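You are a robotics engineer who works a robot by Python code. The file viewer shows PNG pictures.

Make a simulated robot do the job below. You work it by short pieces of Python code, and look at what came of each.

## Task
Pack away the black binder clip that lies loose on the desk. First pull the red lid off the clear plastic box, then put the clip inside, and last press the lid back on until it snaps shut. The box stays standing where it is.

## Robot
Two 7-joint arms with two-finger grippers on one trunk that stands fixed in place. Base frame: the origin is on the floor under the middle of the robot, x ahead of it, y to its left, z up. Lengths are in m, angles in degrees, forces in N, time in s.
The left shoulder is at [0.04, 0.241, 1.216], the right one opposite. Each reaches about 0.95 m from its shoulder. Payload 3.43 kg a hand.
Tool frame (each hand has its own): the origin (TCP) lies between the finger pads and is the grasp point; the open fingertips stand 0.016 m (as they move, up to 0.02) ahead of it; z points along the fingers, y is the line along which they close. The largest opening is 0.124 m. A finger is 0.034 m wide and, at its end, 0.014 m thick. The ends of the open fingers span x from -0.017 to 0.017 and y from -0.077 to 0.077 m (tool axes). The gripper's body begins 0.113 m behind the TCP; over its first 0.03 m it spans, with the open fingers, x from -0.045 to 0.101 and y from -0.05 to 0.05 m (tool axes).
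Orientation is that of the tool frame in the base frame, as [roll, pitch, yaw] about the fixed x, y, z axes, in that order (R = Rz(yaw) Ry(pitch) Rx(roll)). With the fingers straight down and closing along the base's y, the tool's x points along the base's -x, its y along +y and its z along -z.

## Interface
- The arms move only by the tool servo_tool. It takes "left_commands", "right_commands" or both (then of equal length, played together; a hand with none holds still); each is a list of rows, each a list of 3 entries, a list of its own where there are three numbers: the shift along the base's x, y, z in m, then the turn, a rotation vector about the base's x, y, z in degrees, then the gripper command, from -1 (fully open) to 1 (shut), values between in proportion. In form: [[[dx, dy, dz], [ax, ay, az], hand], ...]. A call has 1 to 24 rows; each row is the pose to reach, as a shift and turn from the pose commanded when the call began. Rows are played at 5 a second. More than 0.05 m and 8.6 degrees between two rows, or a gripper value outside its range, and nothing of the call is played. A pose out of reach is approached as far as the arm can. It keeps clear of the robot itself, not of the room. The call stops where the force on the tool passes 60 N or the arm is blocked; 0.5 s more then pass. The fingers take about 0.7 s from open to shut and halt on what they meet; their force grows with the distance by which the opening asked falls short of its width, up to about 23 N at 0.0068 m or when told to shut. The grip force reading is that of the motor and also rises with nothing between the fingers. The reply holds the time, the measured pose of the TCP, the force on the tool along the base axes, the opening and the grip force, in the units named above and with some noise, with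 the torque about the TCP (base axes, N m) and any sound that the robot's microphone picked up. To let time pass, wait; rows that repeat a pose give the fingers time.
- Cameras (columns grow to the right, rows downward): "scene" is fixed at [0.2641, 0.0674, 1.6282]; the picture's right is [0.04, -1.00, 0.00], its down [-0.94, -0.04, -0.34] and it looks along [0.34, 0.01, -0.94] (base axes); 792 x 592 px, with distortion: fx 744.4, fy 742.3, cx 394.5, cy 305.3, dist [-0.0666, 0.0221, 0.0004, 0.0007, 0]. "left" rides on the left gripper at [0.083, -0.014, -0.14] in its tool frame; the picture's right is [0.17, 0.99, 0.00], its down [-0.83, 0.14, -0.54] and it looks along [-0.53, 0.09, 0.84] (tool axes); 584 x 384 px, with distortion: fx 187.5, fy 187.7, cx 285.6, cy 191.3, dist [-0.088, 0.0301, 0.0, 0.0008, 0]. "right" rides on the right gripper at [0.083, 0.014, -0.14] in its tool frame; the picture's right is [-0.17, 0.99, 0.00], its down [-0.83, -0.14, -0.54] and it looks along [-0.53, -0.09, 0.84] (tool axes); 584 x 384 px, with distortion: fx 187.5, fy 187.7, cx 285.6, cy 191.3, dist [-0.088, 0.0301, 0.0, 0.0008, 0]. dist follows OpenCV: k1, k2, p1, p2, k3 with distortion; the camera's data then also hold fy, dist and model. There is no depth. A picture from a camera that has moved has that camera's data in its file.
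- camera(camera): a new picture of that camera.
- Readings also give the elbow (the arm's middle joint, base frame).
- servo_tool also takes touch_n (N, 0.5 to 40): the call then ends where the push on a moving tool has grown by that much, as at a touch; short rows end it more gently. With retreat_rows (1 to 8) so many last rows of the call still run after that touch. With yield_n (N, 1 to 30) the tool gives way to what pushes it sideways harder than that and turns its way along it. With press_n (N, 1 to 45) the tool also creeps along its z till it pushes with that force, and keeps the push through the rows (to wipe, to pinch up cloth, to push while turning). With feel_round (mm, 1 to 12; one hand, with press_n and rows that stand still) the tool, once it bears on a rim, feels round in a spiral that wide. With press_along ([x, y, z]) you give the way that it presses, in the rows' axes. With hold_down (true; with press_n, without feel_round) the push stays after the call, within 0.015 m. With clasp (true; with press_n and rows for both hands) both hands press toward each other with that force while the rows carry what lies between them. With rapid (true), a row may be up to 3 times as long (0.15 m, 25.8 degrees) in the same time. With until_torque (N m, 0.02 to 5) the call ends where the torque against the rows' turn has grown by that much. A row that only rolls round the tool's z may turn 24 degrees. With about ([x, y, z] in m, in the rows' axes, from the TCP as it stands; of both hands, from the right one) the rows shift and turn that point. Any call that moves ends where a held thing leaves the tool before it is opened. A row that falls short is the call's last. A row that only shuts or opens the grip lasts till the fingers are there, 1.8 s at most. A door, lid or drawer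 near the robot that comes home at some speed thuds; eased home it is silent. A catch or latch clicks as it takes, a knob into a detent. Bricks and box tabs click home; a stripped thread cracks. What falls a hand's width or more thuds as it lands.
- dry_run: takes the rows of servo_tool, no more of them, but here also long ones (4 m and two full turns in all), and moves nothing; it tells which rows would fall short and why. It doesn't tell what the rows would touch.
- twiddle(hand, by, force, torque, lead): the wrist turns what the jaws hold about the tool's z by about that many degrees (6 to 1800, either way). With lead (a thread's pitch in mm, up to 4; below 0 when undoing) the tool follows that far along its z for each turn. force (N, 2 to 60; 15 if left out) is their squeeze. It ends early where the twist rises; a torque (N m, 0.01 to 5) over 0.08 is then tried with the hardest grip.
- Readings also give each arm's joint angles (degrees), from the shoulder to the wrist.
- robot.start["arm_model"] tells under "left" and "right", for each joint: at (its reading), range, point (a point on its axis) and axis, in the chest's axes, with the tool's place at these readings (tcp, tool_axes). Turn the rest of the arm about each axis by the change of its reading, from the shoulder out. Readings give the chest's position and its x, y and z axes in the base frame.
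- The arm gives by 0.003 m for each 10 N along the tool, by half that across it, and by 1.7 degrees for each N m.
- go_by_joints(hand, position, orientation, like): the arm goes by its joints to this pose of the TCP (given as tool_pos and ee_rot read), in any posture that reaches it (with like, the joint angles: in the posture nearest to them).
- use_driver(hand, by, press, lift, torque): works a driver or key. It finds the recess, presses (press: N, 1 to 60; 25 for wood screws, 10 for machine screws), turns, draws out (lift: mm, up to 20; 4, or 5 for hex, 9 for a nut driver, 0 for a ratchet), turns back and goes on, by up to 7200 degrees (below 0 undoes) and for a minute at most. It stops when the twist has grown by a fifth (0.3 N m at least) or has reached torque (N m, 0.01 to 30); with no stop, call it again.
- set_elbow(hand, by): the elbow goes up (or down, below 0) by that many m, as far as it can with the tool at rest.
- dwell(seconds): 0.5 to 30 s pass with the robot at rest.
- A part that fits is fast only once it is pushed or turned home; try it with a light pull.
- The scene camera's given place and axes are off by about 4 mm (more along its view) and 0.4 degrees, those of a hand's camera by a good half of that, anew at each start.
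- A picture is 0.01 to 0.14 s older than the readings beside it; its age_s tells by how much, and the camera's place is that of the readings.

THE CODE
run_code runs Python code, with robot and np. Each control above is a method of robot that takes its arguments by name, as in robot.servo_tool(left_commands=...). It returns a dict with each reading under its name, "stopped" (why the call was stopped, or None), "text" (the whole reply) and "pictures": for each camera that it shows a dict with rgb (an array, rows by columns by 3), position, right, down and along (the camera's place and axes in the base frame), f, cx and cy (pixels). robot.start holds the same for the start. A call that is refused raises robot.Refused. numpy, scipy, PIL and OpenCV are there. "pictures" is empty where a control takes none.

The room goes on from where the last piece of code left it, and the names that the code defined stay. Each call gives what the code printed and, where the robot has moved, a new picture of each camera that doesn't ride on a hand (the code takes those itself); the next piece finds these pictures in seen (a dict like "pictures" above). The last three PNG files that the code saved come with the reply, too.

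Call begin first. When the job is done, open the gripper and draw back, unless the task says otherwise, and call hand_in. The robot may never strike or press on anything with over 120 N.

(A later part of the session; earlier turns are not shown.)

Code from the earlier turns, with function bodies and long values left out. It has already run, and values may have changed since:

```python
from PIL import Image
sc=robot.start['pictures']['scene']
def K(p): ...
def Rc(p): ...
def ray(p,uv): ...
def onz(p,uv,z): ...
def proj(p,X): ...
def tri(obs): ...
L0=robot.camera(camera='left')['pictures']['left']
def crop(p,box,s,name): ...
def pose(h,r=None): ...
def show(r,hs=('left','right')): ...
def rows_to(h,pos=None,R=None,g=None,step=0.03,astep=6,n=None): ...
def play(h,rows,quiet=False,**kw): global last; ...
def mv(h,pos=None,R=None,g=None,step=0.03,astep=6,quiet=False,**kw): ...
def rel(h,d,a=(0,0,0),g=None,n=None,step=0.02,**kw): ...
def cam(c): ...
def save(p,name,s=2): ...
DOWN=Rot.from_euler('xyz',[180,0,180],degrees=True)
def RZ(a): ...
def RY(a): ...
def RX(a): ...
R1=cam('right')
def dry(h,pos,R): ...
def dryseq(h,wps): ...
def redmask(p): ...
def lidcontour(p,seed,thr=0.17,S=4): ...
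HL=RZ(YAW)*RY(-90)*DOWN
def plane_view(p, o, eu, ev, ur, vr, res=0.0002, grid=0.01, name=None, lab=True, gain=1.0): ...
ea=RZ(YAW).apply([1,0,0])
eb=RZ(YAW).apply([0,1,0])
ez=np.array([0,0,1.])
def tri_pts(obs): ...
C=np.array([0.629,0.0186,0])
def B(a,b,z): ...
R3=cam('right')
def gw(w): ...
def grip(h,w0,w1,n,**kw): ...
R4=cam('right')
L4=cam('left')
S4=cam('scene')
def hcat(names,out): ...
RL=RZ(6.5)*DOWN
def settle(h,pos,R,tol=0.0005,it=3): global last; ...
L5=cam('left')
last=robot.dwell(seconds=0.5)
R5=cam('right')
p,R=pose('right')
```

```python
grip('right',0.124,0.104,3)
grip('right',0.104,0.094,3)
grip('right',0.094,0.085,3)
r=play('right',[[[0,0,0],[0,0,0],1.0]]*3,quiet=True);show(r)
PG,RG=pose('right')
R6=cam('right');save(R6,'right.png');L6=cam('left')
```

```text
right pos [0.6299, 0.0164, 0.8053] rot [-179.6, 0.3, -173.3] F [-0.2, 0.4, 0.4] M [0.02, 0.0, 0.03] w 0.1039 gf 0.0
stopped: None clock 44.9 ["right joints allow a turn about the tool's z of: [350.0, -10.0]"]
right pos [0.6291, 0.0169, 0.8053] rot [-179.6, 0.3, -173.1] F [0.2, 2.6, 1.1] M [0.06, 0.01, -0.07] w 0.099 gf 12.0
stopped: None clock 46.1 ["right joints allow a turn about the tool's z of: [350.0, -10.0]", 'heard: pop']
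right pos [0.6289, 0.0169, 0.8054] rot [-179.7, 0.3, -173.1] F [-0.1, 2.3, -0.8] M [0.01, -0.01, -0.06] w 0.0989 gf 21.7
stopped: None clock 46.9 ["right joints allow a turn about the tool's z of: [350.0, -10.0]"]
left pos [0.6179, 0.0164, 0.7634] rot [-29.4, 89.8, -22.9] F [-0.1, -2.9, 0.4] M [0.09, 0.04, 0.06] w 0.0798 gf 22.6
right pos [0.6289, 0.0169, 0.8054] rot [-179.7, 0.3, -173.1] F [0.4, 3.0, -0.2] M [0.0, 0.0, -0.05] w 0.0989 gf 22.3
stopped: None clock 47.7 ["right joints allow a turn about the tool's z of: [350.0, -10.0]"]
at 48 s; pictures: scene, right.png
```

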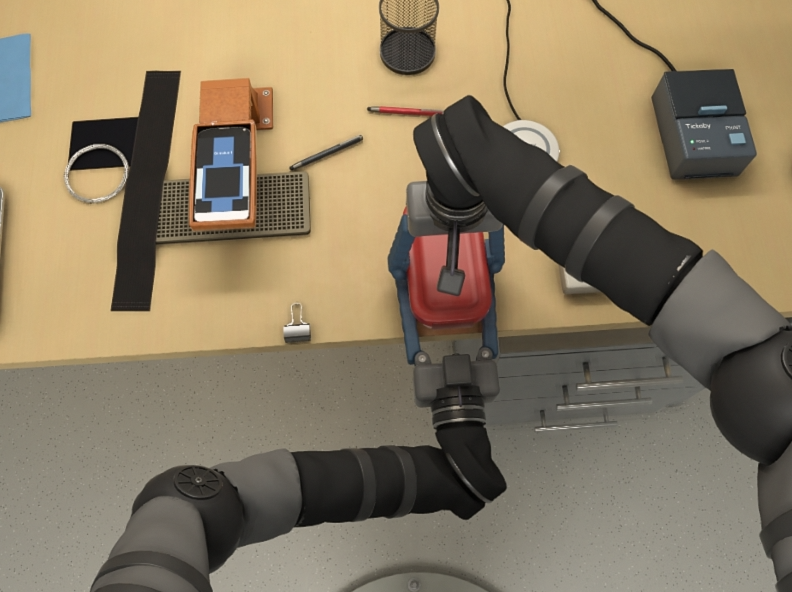

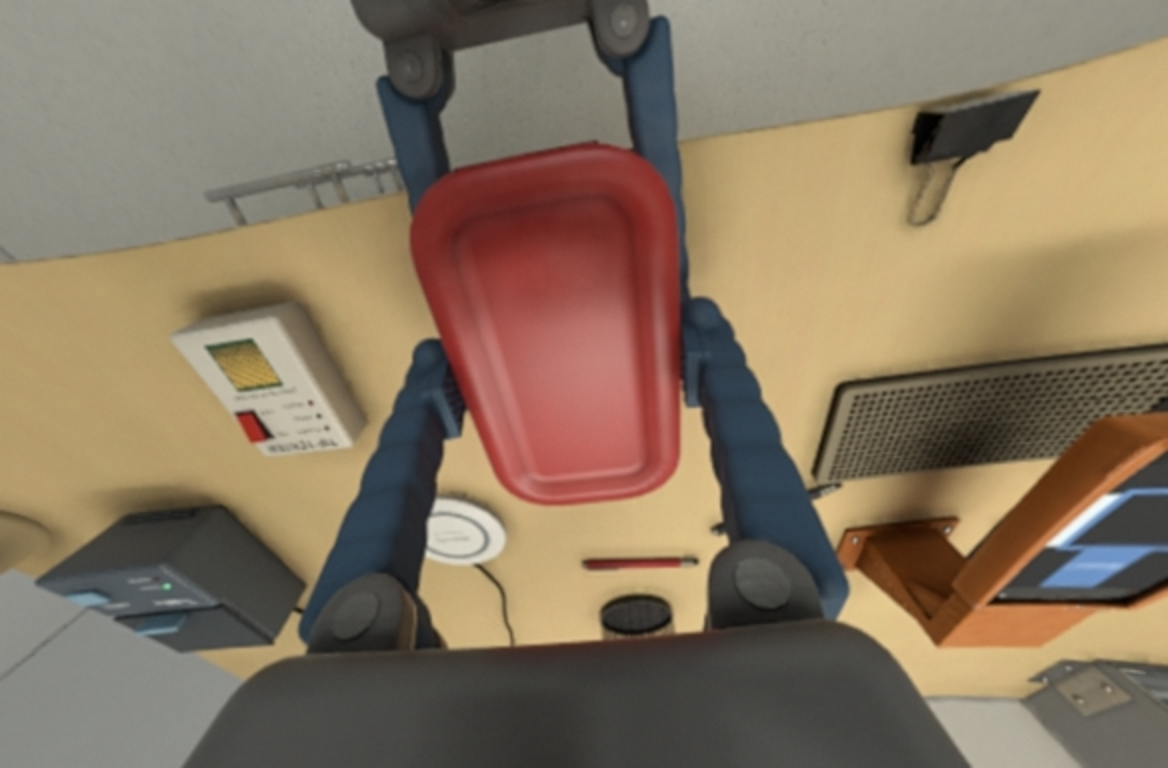

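```python
rel('right',[0,0.0007,0],n=2,quiet=True);show(last)
PG,RG=pose('right')
for i in range(4):
    r=rel('right',[0,0,0.002],n=2,quiet=True);show(r)
    if r['stopped']: break
```

```text
left pos [0.6183, 0.0169, 0.7633] rot [-53.9, 89.8, -47.5] F [0.8, -2.8, -0.1] M [-0.05, 0.03, -0.03] w 0.0798 gf 22.6
right pos [0.6293, 0.0174, 0.8053] rot [-179.6, 0.2, -173.3] F [-1.9, 0.9, 2.1] M [-0.07, 0.0, -0.05] w 0.0989 gf 22.4
stopped: None clock 48.4 ["right joints allow a turn about the tool's z of: [350.0, -10.0]"]
left pos [0.6188, 0.0178, 0.7638] rot [-40.8, 89.6, -34.4] F [-0.1, -2.3, 0.3] M [0.05, 0.01, -0.03] w 0.0798 gf 22.3
right pos [0.6284, 0.019, 0.8038] rot [-179.7, 0.2, -173.2] F [0.0, 1.8, -0.9] M [-0.03, -0.01, 0.03] w 0.0989 gf 22.4
stopped: None clock 48.9 ["right joints allow a turn about the tool's z of: [350.0, -10.0]"]
left pos [0.6187, 0.0178, 0.7638] rot [-32.0, 89.8, -25.5] F [0.7, -1.1, 0.0] M [0.07, 0.0, 0.0] w 0.0798 gf 22.4
right pos [0.6304, 0.0182, 0.8065] rot [-179.7, 0.2, -173.2] F [0.9, 0.6, -0.6] M [-0.03, 0.01, -0.06] w 0.0989 gf 22.7
stopped: None clock 49.5 ["right joints allow a turn about the tool's z of: [350.0, -10.0]"]
left pos [0.6186, 0.0177, 0.7639] rot [-21.4, 89.8, -15.0] F [-0.1, -1.8, 1.4] M [0.09, 0.0, -0.06] w 0.0798 gf 22.1
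right pos [0.6293, 0.0182, 0.8088] rot [-179.7, 0.2, -173.2] F [-0.6, 2.3, -1.5] M [-0.01, 0.02, 0.02] w 0.0989 gf 22.6
stopped: None clock 50.2 ["right joints allow a turn about the tool's z of: [350.0, -10.0]"]
left pos [0.6193, 0.0178, 0.764] rot [-62.1, 89.8, -55.6] F [1.7, -2.5, 0.6] M [0.06, 0.1, -0.01] w 0.0798 gf 22.6
right pos [0.6305, 0.0177, 0.8121] rot [-179.7, 0.2, -173.2] F [-1.9, 0.9, -1.9] M [0.0, -0.02, -0.02] w 0.0989 gf 21.9
stopped: None clock 51.1 ["right joints allow a turn about the tool's z of: [350.0, -10.0]"]
at 51 s; pictures: scene
```

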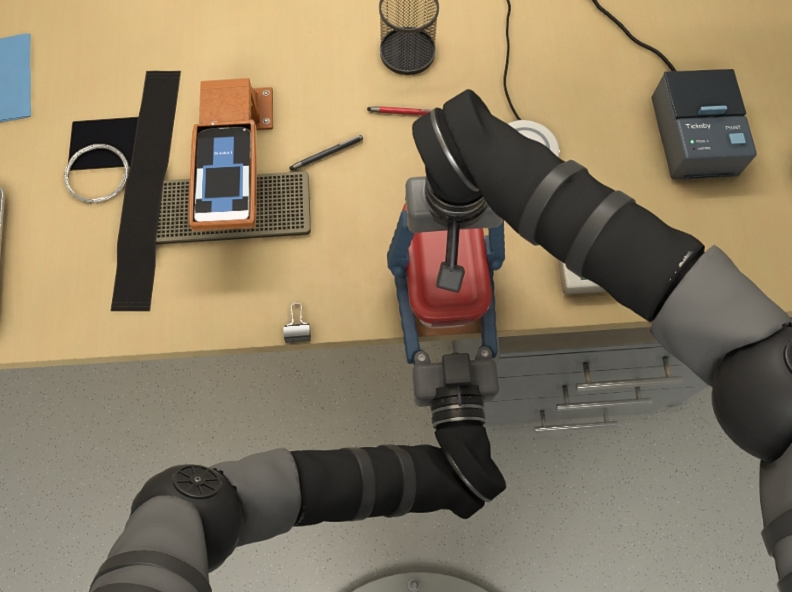

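```python
r=rel('right',[0,0,0.025],n=8,touch_n=6,quiet=True);show(r)
L7=cam('left');save(L7,'left.png');R7=cam('right');save(R7,'right.png')
```

```text
left pos [0.6186, 0.018, 0.7637] rot [-52.6, 89.7, -46.2] F [0.5, -0.2, 1.0] M [-0.02, -0.01, 0.03] w 0.0798 gf 22.3
right pos [0.6303, 0.0159, 0.8383] rot [-179.7, 0.2, -173.1] F [-0.1, 1.3, -0.4] M [0.01, 0.02, -0.01] w 0.0989 gf 21.7
stopped: None clock 53.2 ["right joints allow a turn about the tool's z of: [350.0, -10.0]"]
at 53 s; pictures: scene, left.png, right.png
```

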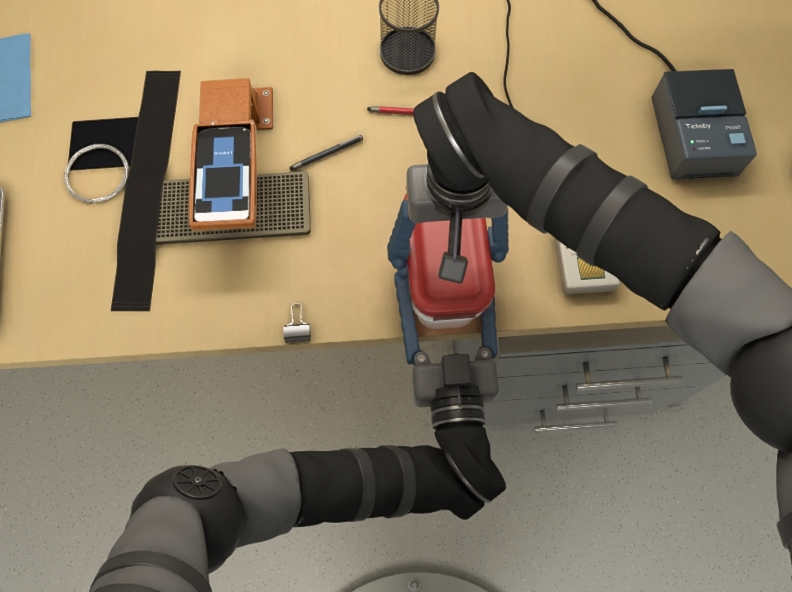

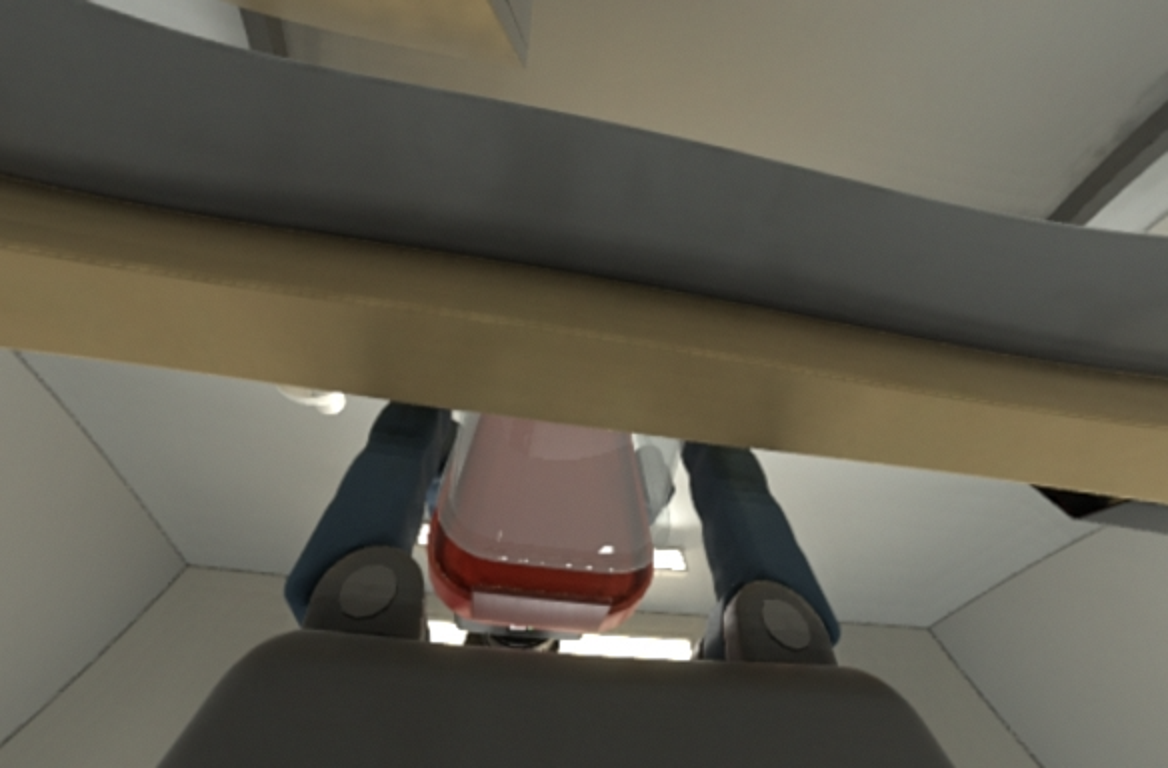

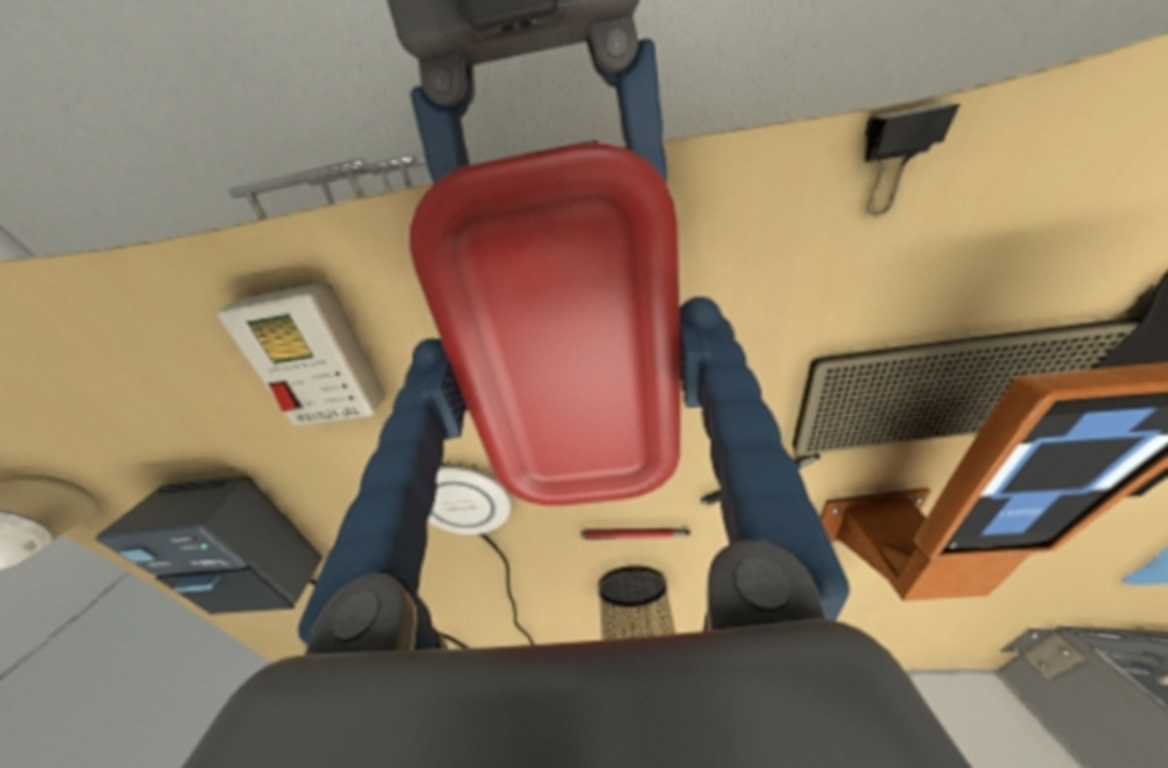

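```python
PB,RB=pose('left')
mv('right',[0.63,0.01,0.90],step=0.02,quiet=True)
mv('right',[0.60,-0.20,0.94],step=0.025)
S8=cam('scene')
grip('left',0.075,0.084,3)
grip('left',0.084,0.124,4)
S9=cam('scene')
plane_view(S8,C+0.80*ez,-eb,ea,(-0.08,0.08),(-0.13,0.11),res=0.0003,name='t1.png')
plane_view(S9,C+0.80*ez,-eb,ea,(-0.08,0.08),(-0.13,0.11),res=0.0003,name='t2.png')
hcat(['t1.png','t2.png'],'crop.png')
R9=cam('right');save(R9,'right.png')
```

```text
right pos [0.5997, -0.1961, 0.9404] rot [-179.8, 0.1, -173.1] F [0.8, 0.0, 0.7] M [0.04, 0.0, -0.03] w 0.0989 gf 22.0
stopped: None clock 57.1 ["right joints allow a turn about the tool's z of: [360.0, 0.0]"]
left pos [0.6187, 0.018, 0.7637] rot [-51.2, 89.6, -44.6] F [0.4, 0.1, 0.8] M [-0.03, -0.01, -0.02] w 0.084 gf 0.1
stopped: None clock 58.7 ["left joints allow a turn about the tool's z of: [350.0, -40.0]"]
left pos [0.6187, 0.018, 0.7637] rot [-51.5, 89.8, -45.0] F [-0.5, 0.3, 0.2] M [0.0, 0.0, 0.03] w 0.1242 gf 0.0
stopped: None clock 60.5 ["left joints allow a turn about the tool's z of: [350.0, -40.0]"]
at 61 s; pictures: scene, crop.png, right.png
```

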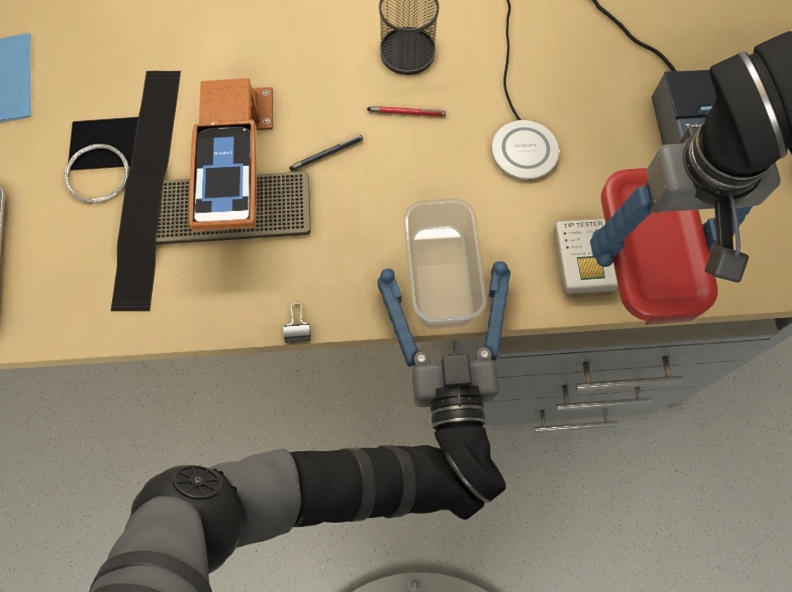

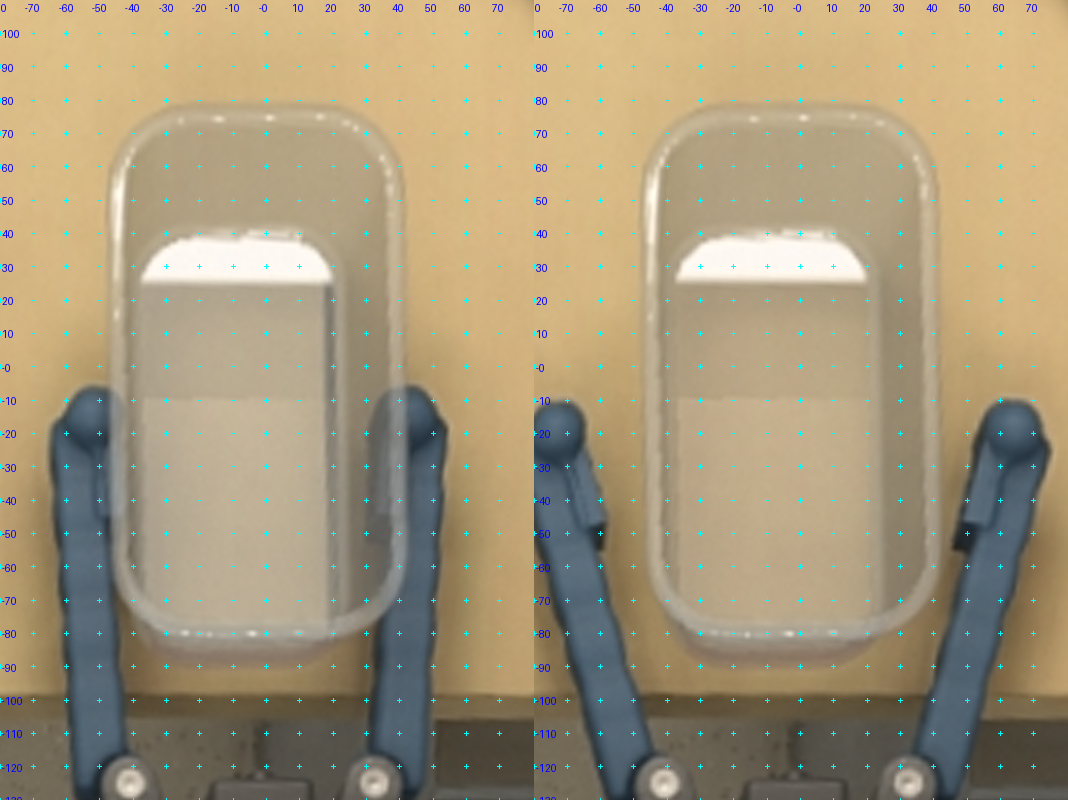

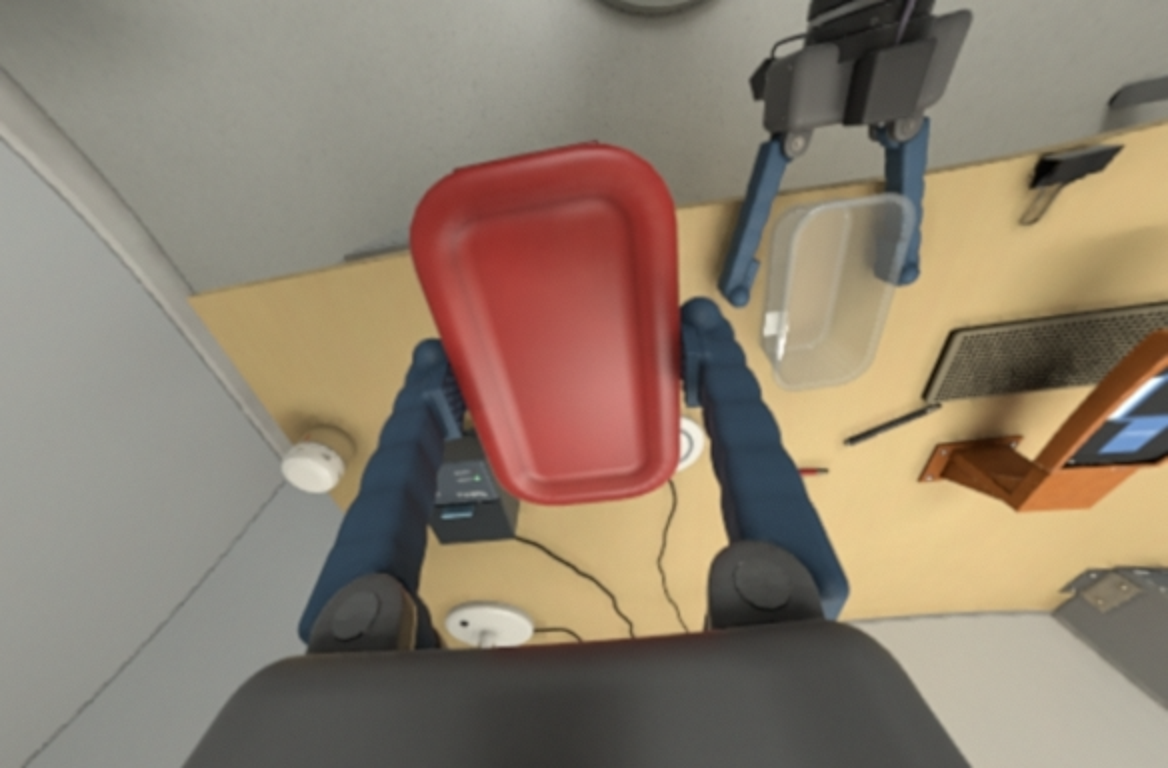

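```python
print('holder near right',tri([(sc,(255,226)),(R1,(478,163)),(L0,(242.5,166.5))]))
print('holder near left',tri([(sc,(190,230)),(R1,(564,152)),(L0,(282,170.5))]))
wps=[(B(-0.125,0,0.766),HL),(B(-0.125,0.01,0.85),HL),([0.49,0.06,0.86],RY(-60)*DOWN),([0.48,0.12,0.87],RY(-30)*DOWN),([0.50,0.18,0.86],DOWN)]
r=dryseq('left',wps)
if 'every row' in r['text']:
    r=mv('left',*wps[0],step=0.015,quiet=True)
    for p,R in wps[1:]:
        if r['stopped']: break
        r=mv('left',p,R,quiet=True)
    show(r); print(r['left_joint angles'],r['left_elbow'])
    L10=cam('left');save(L10,'left.png')
```

```text
holder near right (array([0.6525, 0.2498, 0.8223]), [np.float64(0.001383329045435561), np.float64(0.0014503903867961602), np.float64(0.0027931886181630752)])
holder near left (array([0.6406, 0.3243, 0.8328]), [np.float64(0.0024773163197964626), np.float64(0.004521065728218001), np.float64(0.0021153250619778286)])
every row is in reach
left pos [0.4999, 0.1803, 0.8597] rot [179.9, -0.1, 179.8] F [-0.3, 0.8, -0.7] M [0.0, -0.02, 0.0] w 0.1242 gf 0.0
right pos [0.5998, -0.1963, 0.9405] rot [-179.8, 0.1, -173.1] F [0.5, 0.5, 0.5] M [0.01, 0.0, 0.01] w 0.0989 gf 22.2
stopped: None clock 69.3 ["left joints allow a turn about the tool's z of: [290.0, -80.0]"]
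[62.3, 40.0, -71.2, 104.8, 109.3, -117.3, 99.6] [0.3104, 0.4537, 1.0875]
at 69 s; pictures: scene, left.png
```

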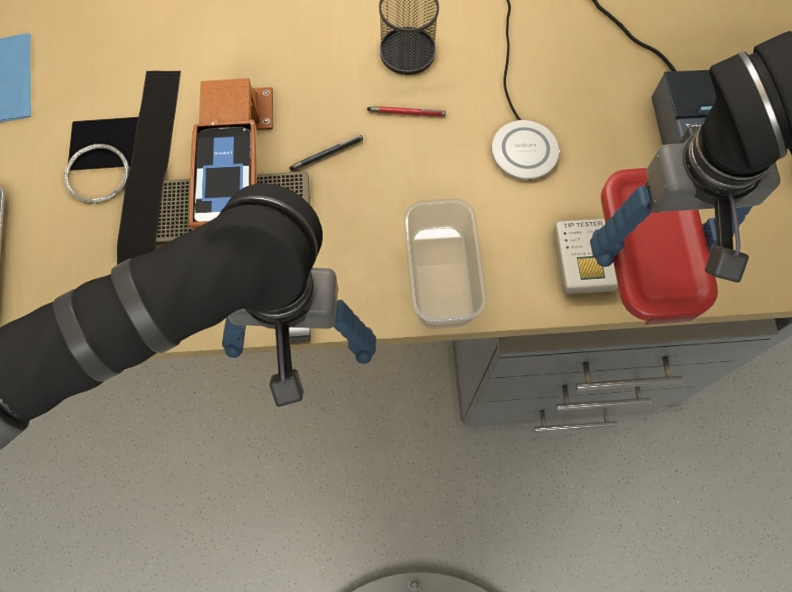

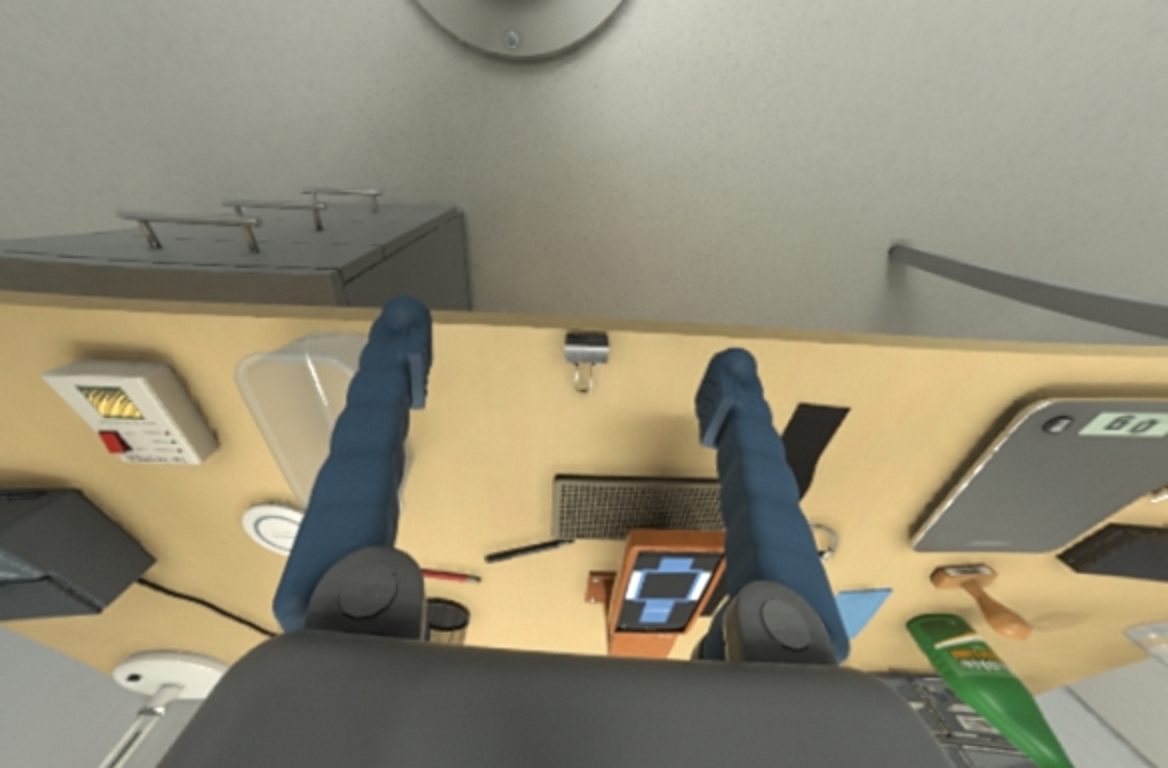

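```python
mv('left',[0.545,0.198,0.80],RZ(4)*DOWN,g=gw(0.07),step=0.02)
L11=cam('left');save(L11,'left.png')
ex=np.array([1.,0,0]);ey=np.array([0,1.,0])
for i,p in enumerate((L11,L10,R7)):
    plane_view(p,[0,0,0.75],-ey,ex,(-0.235,-0.165),(0.51,0.61),res=0.00016,name=f't{i}.png',gain=1.4)
hcat(['t0.png','t1.png','t2.png'],'crop.png')
print(L11['position'],L10['position'],R7['position'])
```

```text
left pos [0.5464, 0.1982, 0.8011] rot [179.7, -0.1, -175.8] F [-0.1, 0.4, 0.2] M [0.0, 0.03, -0.01] w 0.0699 gf 0.1
stopped: None clock 70.6 ["left joints allow a turn about the tool's z of: [260.0, -80.0]"]
[0.4634 0.1765 0.9414] [0.4169 0.1656 0.9996] [0.5443 0.0221 0.9766]
at 71 s; pictures: scene, left.png, crop.png
```

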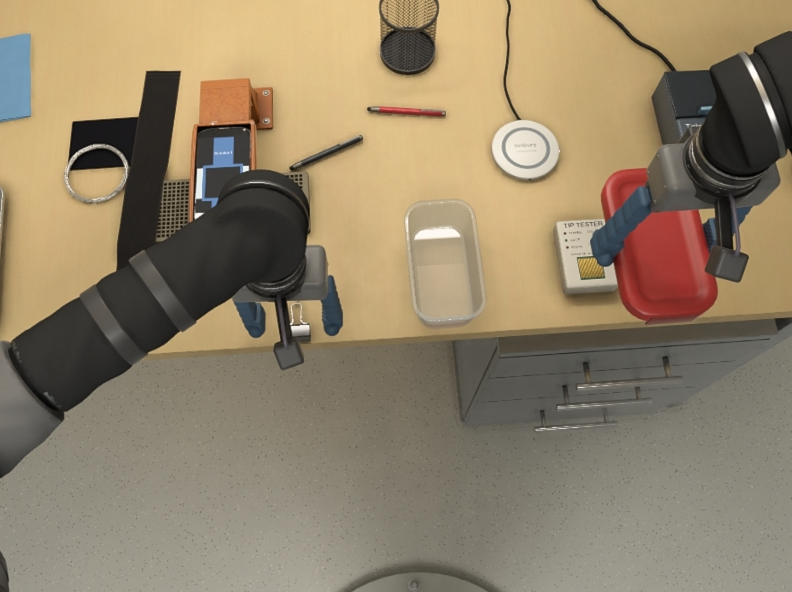

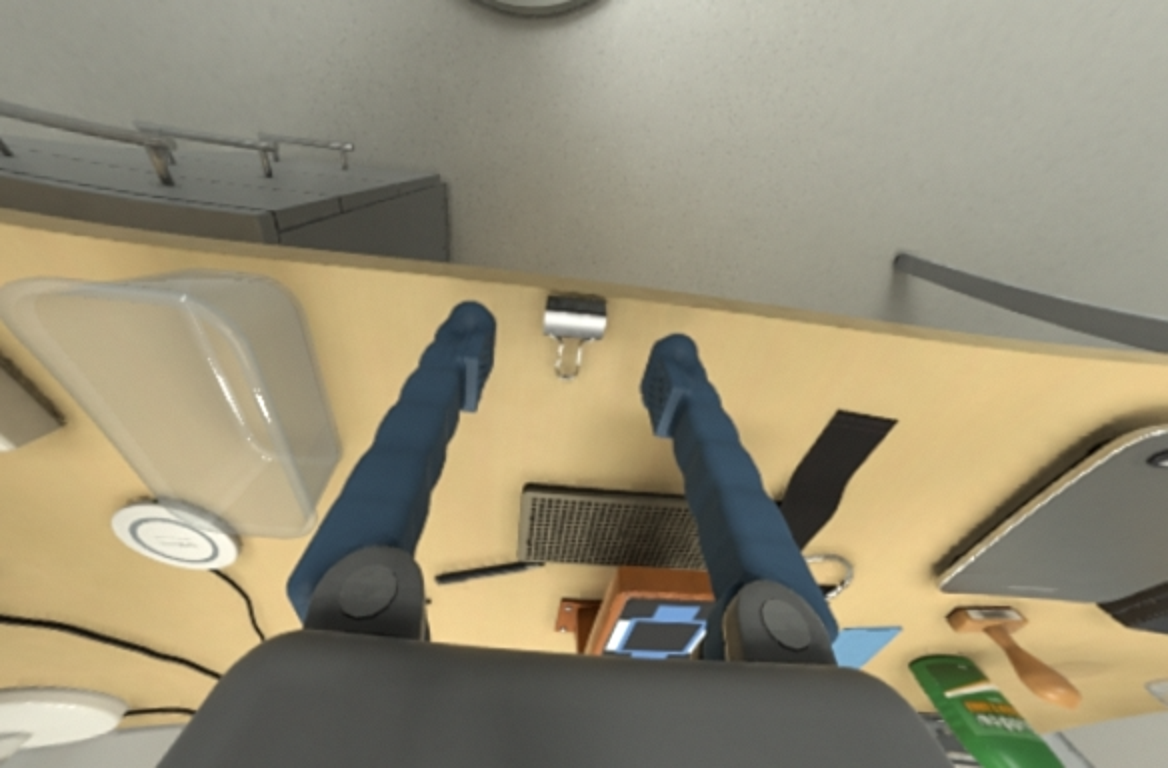

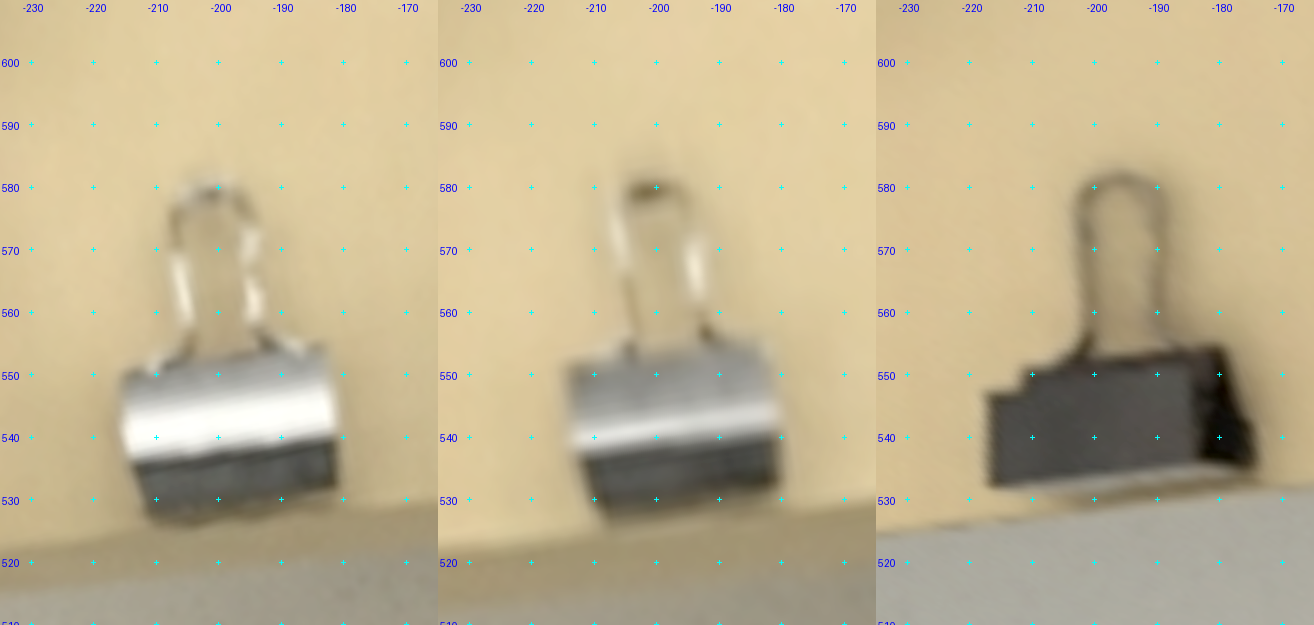

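```python
RC=RZ(6.2)*DOWN
mv('left',[0.543,0.1972,0.778],RC,g=gw(0.055),step=0.01)
r=rel('left',[0,0,-0.022],n=16,touch_n=2.5)
L12=cam('left');save(L12,'left.png')
```

```text
left pos [0.544, 0.1971, 0.7763] rot [180.0, 0.0, -173.9] F [0.3, -0.7, -0.7] M [0.02, -0.02, -0.04] w 0.0548 gf 0.0
stopped: None clock 71.9 ["left joints allow a turn about the tool's z of: [260.0, -80.0]"]
left pos [0.5427, 0.1966, 0.7596] rot [180.0, 0.0, -173.9] F [-0.1, 0.2, 0.0] M [0.03, 0.01, -0.02] w 0.0548 gf 0.1
stopped: stopped in row 15 (left hand): the force on the tool changed by as much as was asked; the commanded pose now lies on the row's line, as far along as the tool got clock 75.3 ["left joints allow a turn about the tool's z of: [260.0, -80.0]", "stopped in row 15 (left hand): the force on the tool changed by as much as was asked; the commanded pose now lies on the row's line, as far along as the tool got"]
at 75 s; pictures: scene, left.png
```

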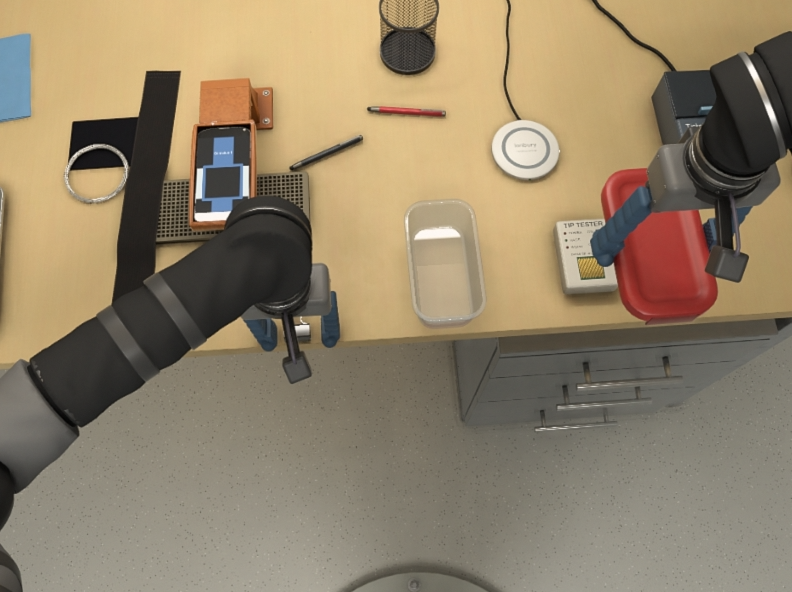

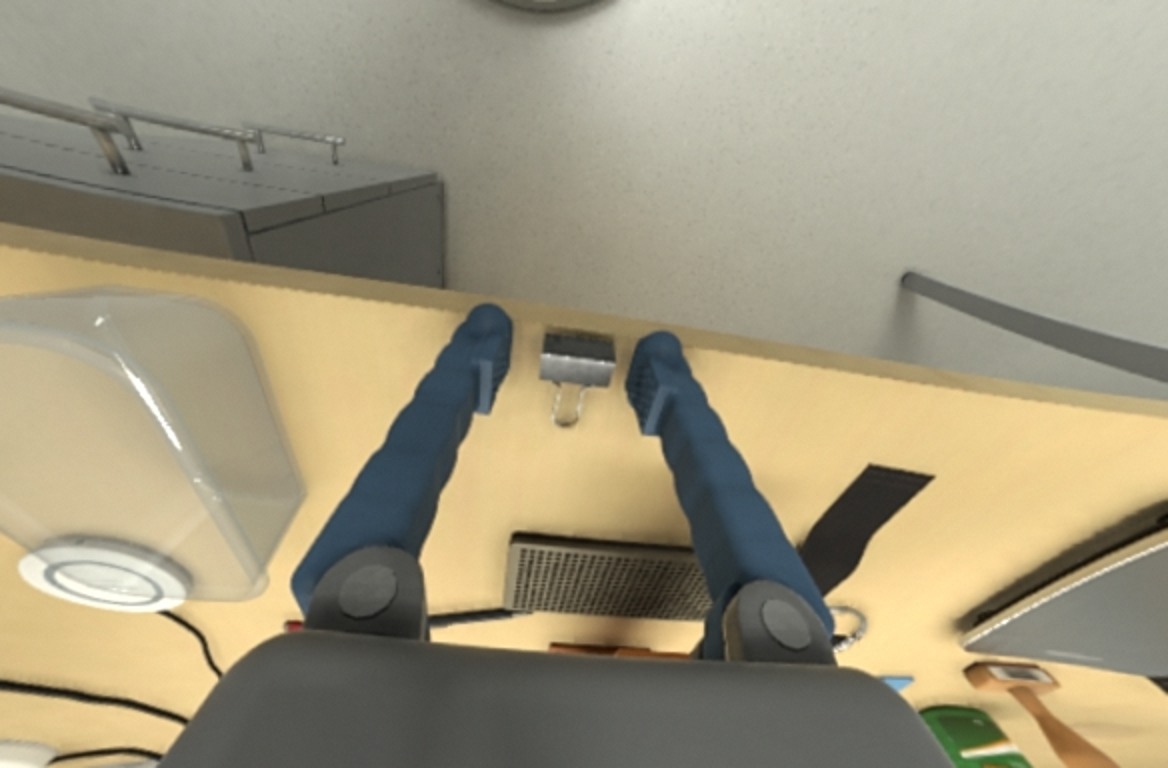

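```python
print(onz(L12,(540/2,376/2),0.755),onz(L12,(612/2,384/2),0.755))
rel('left',[0,0.0008,0.0012],n=3)
grip('left',0.055,0.036,4)
L12=cam('left');crop(L12,(220,130,350,240),8,'crop.png')
```

```text
[0.5504 0.1852 0.755 ] [0.5458 0.2179 0.755 ]
left pos [0.5431, 0.1959, 0.7611] rot [180.0, 0.0, -173.9] F [0.1, 0.6, -0.4] M [-0.02, -0.01, -0.01] w 0.0548 gf 0.1
stopped: None clock 76.1 ["left joints allow a turn about the tool's z of: [260.0, -80.0]"]
left pos [0.5422, 0.1991, 0.7603] rot [180.0, 0.0, -173.9] F [0.1, -0.1, 1.1] M [0.0, 0.03, 0.0] w 0.036 gf 0.1
stopped: None clock 78.5 ["left joints allow a turn about the tool's z of: [260.0, -80.0]"]
at 79 s; pictures: scene, crop.png
```

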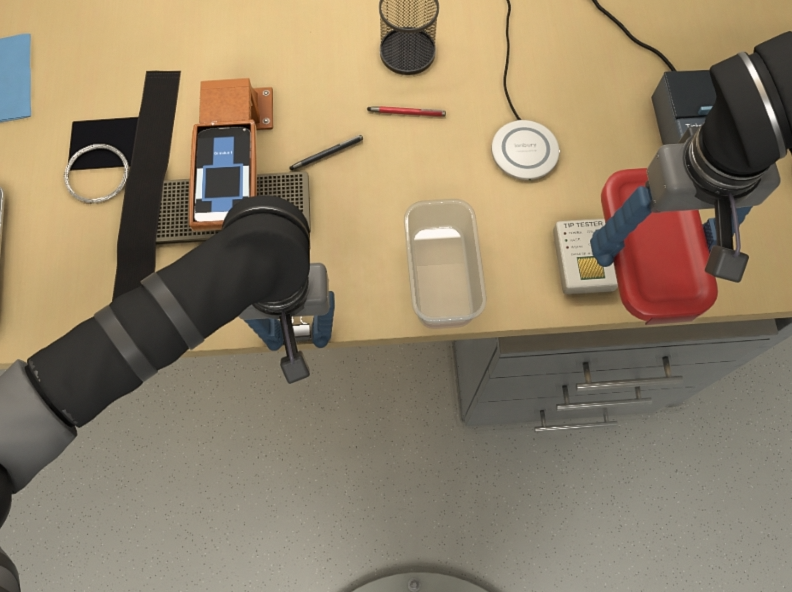

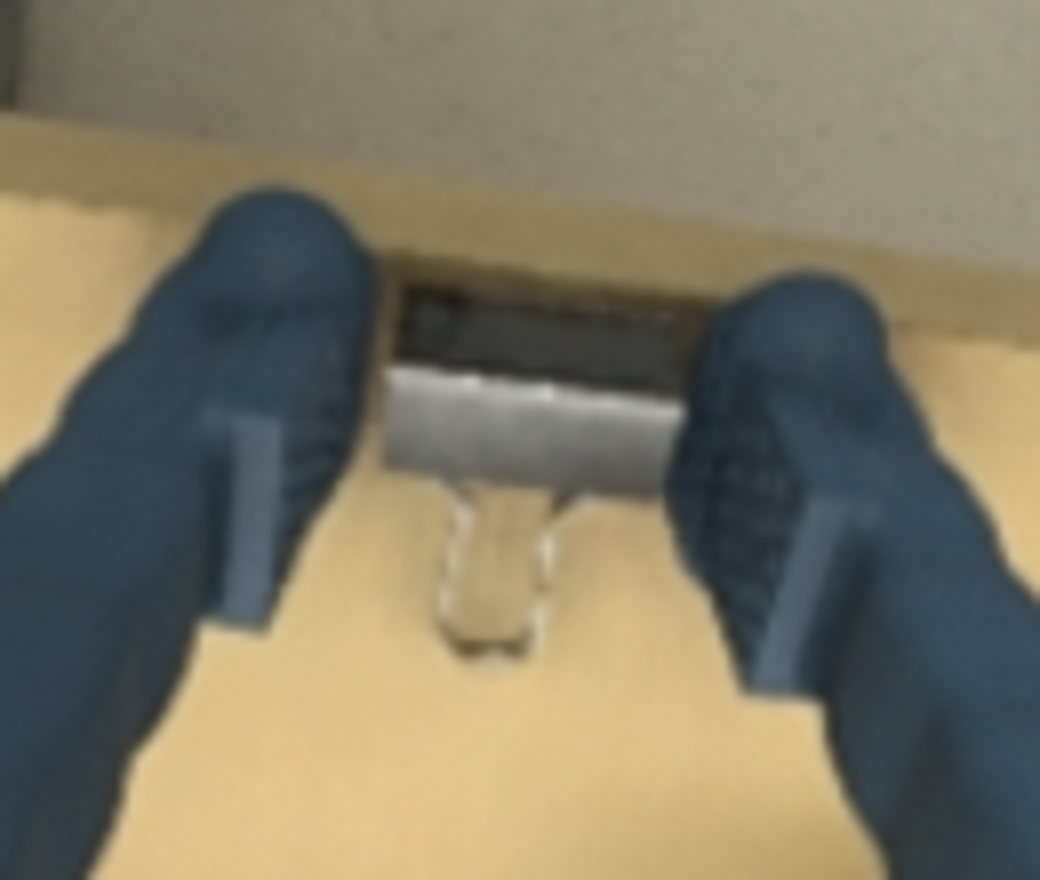

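```python
grip('left',0.036,0.026,4)
grip('left',0.026,0.022,2)
rel('left',[0.004,0,0.02],n=5)
L13=cam('left');crop(L13,(220,130,350,240),8,'crop.png')
```

```text
left pos [0.5422, 0.1991, 0.7602] rot [180.0, 0.0, -173.9] F [-0.2, -0.3, -0.1] M [-0.01, -0.01, -0.03] w 0.0317 gf 13.5
stopped: None clock 79.9 ["left joints allow a turn about the tool's z of: [260.0, -80.0]"]
left pos [0.5422, 0.1991, 0.7601] rot [180.0, 0.0, -173.9] F [-0.6, -0.4, 0.1] M [-0.01, -0.01, 0.0] w 0.0317 gf 22.6
stopped: None clock 80.5 ["left joints allow a turn about the tool's z of: [260.0, -80.0]"]
left pos [0.5461, 0.1978, 0.7799] rot [180.0, 0.1, -173.9] F [0.1, -0.1, -0.6] M [0.03, -0.02, -0.03] w 0.0317 gf 22.9
stopped: None clock 81.9 ["left joints allow a turn about the tool's z of: [260.0, -80.0]"]
at 82 s; pictures: scene, crop.png
```

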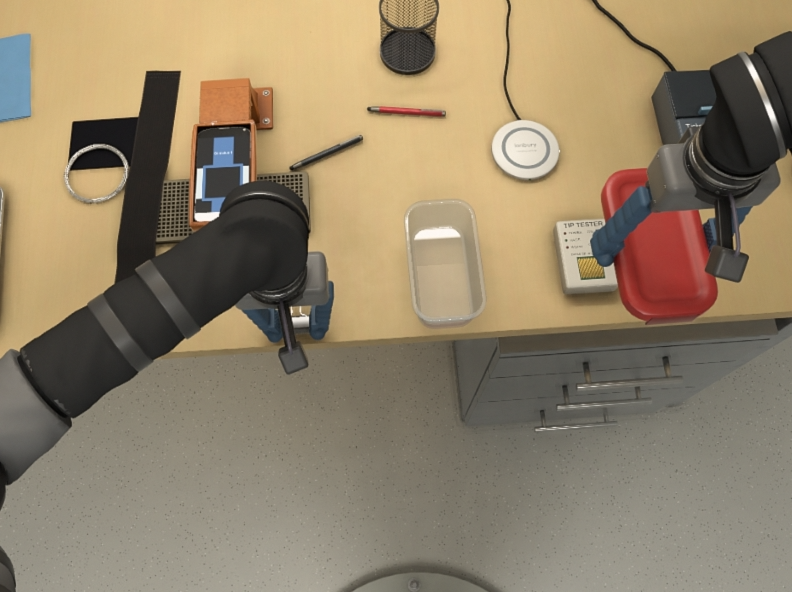

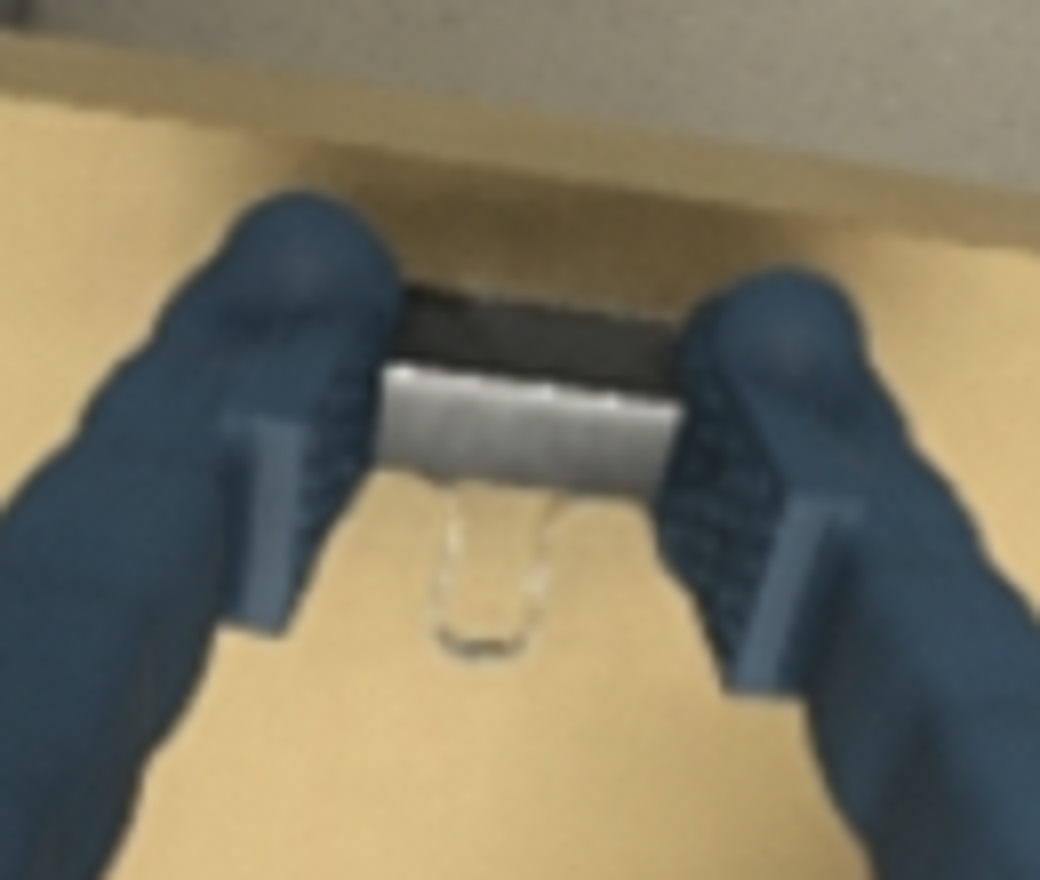

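```python
RP=RZ(6.5-90)*DOWN
wps=[([0.555,0.19,0.86],RC),([0.59,0.11,0.87],RZ(-40)*DOWN),(B(0.0,0.009,0.85),RP),(B(0.0,0.009,0.765),RP)]
r=dryseq('left',wps)
if 'every row' in r['text']:
    for p,R in wps[:3]:
        r=mv('left',p,R,step=0.02,quiet=True)
        if r['stopped']: break
    show(r); print(r['left_joint angles'],r['left_elbow'])
    L14=cam('left');save(L14,'left.png')
    plane_view(L14,C+0.80*ez,-eb,ea,(-0.08,0.08),(-0.11,0.11),res=0.00025,name='crop.png');
    p,R=pose('left');print((p-C)@ea,(p-C)@eb)
```

```text
every row is in reach
left pos [0.6281, 0.0281, 0.8498] rot [-179.9, -0.1, 96.5] F [-0.4, 0.5, -0.4] M [-0.03, -0.02, -0.02] w 0.0317 gf 22.4
right pos [0.5998, -0.1962, 0.9405] rot [-179.8, 0.1, -173.1] F [0.8, 0.4, -0.2] M [-0.02, -0.02, -0.02] w 0.0989 gf 22.3
stopped: None clock 87.9 ["left joints allow a turn about the tool's z of: [170.0, -170.0]"]
[65.8, 5.8, -64.2, 59.5, 97.7, -118.5, 3.0] [0.3779, 0.2502, 1.0773]
0.00013125801163212165 0.009541633577872419
at 88 s; pictures: scene, left.png, crop.png
```

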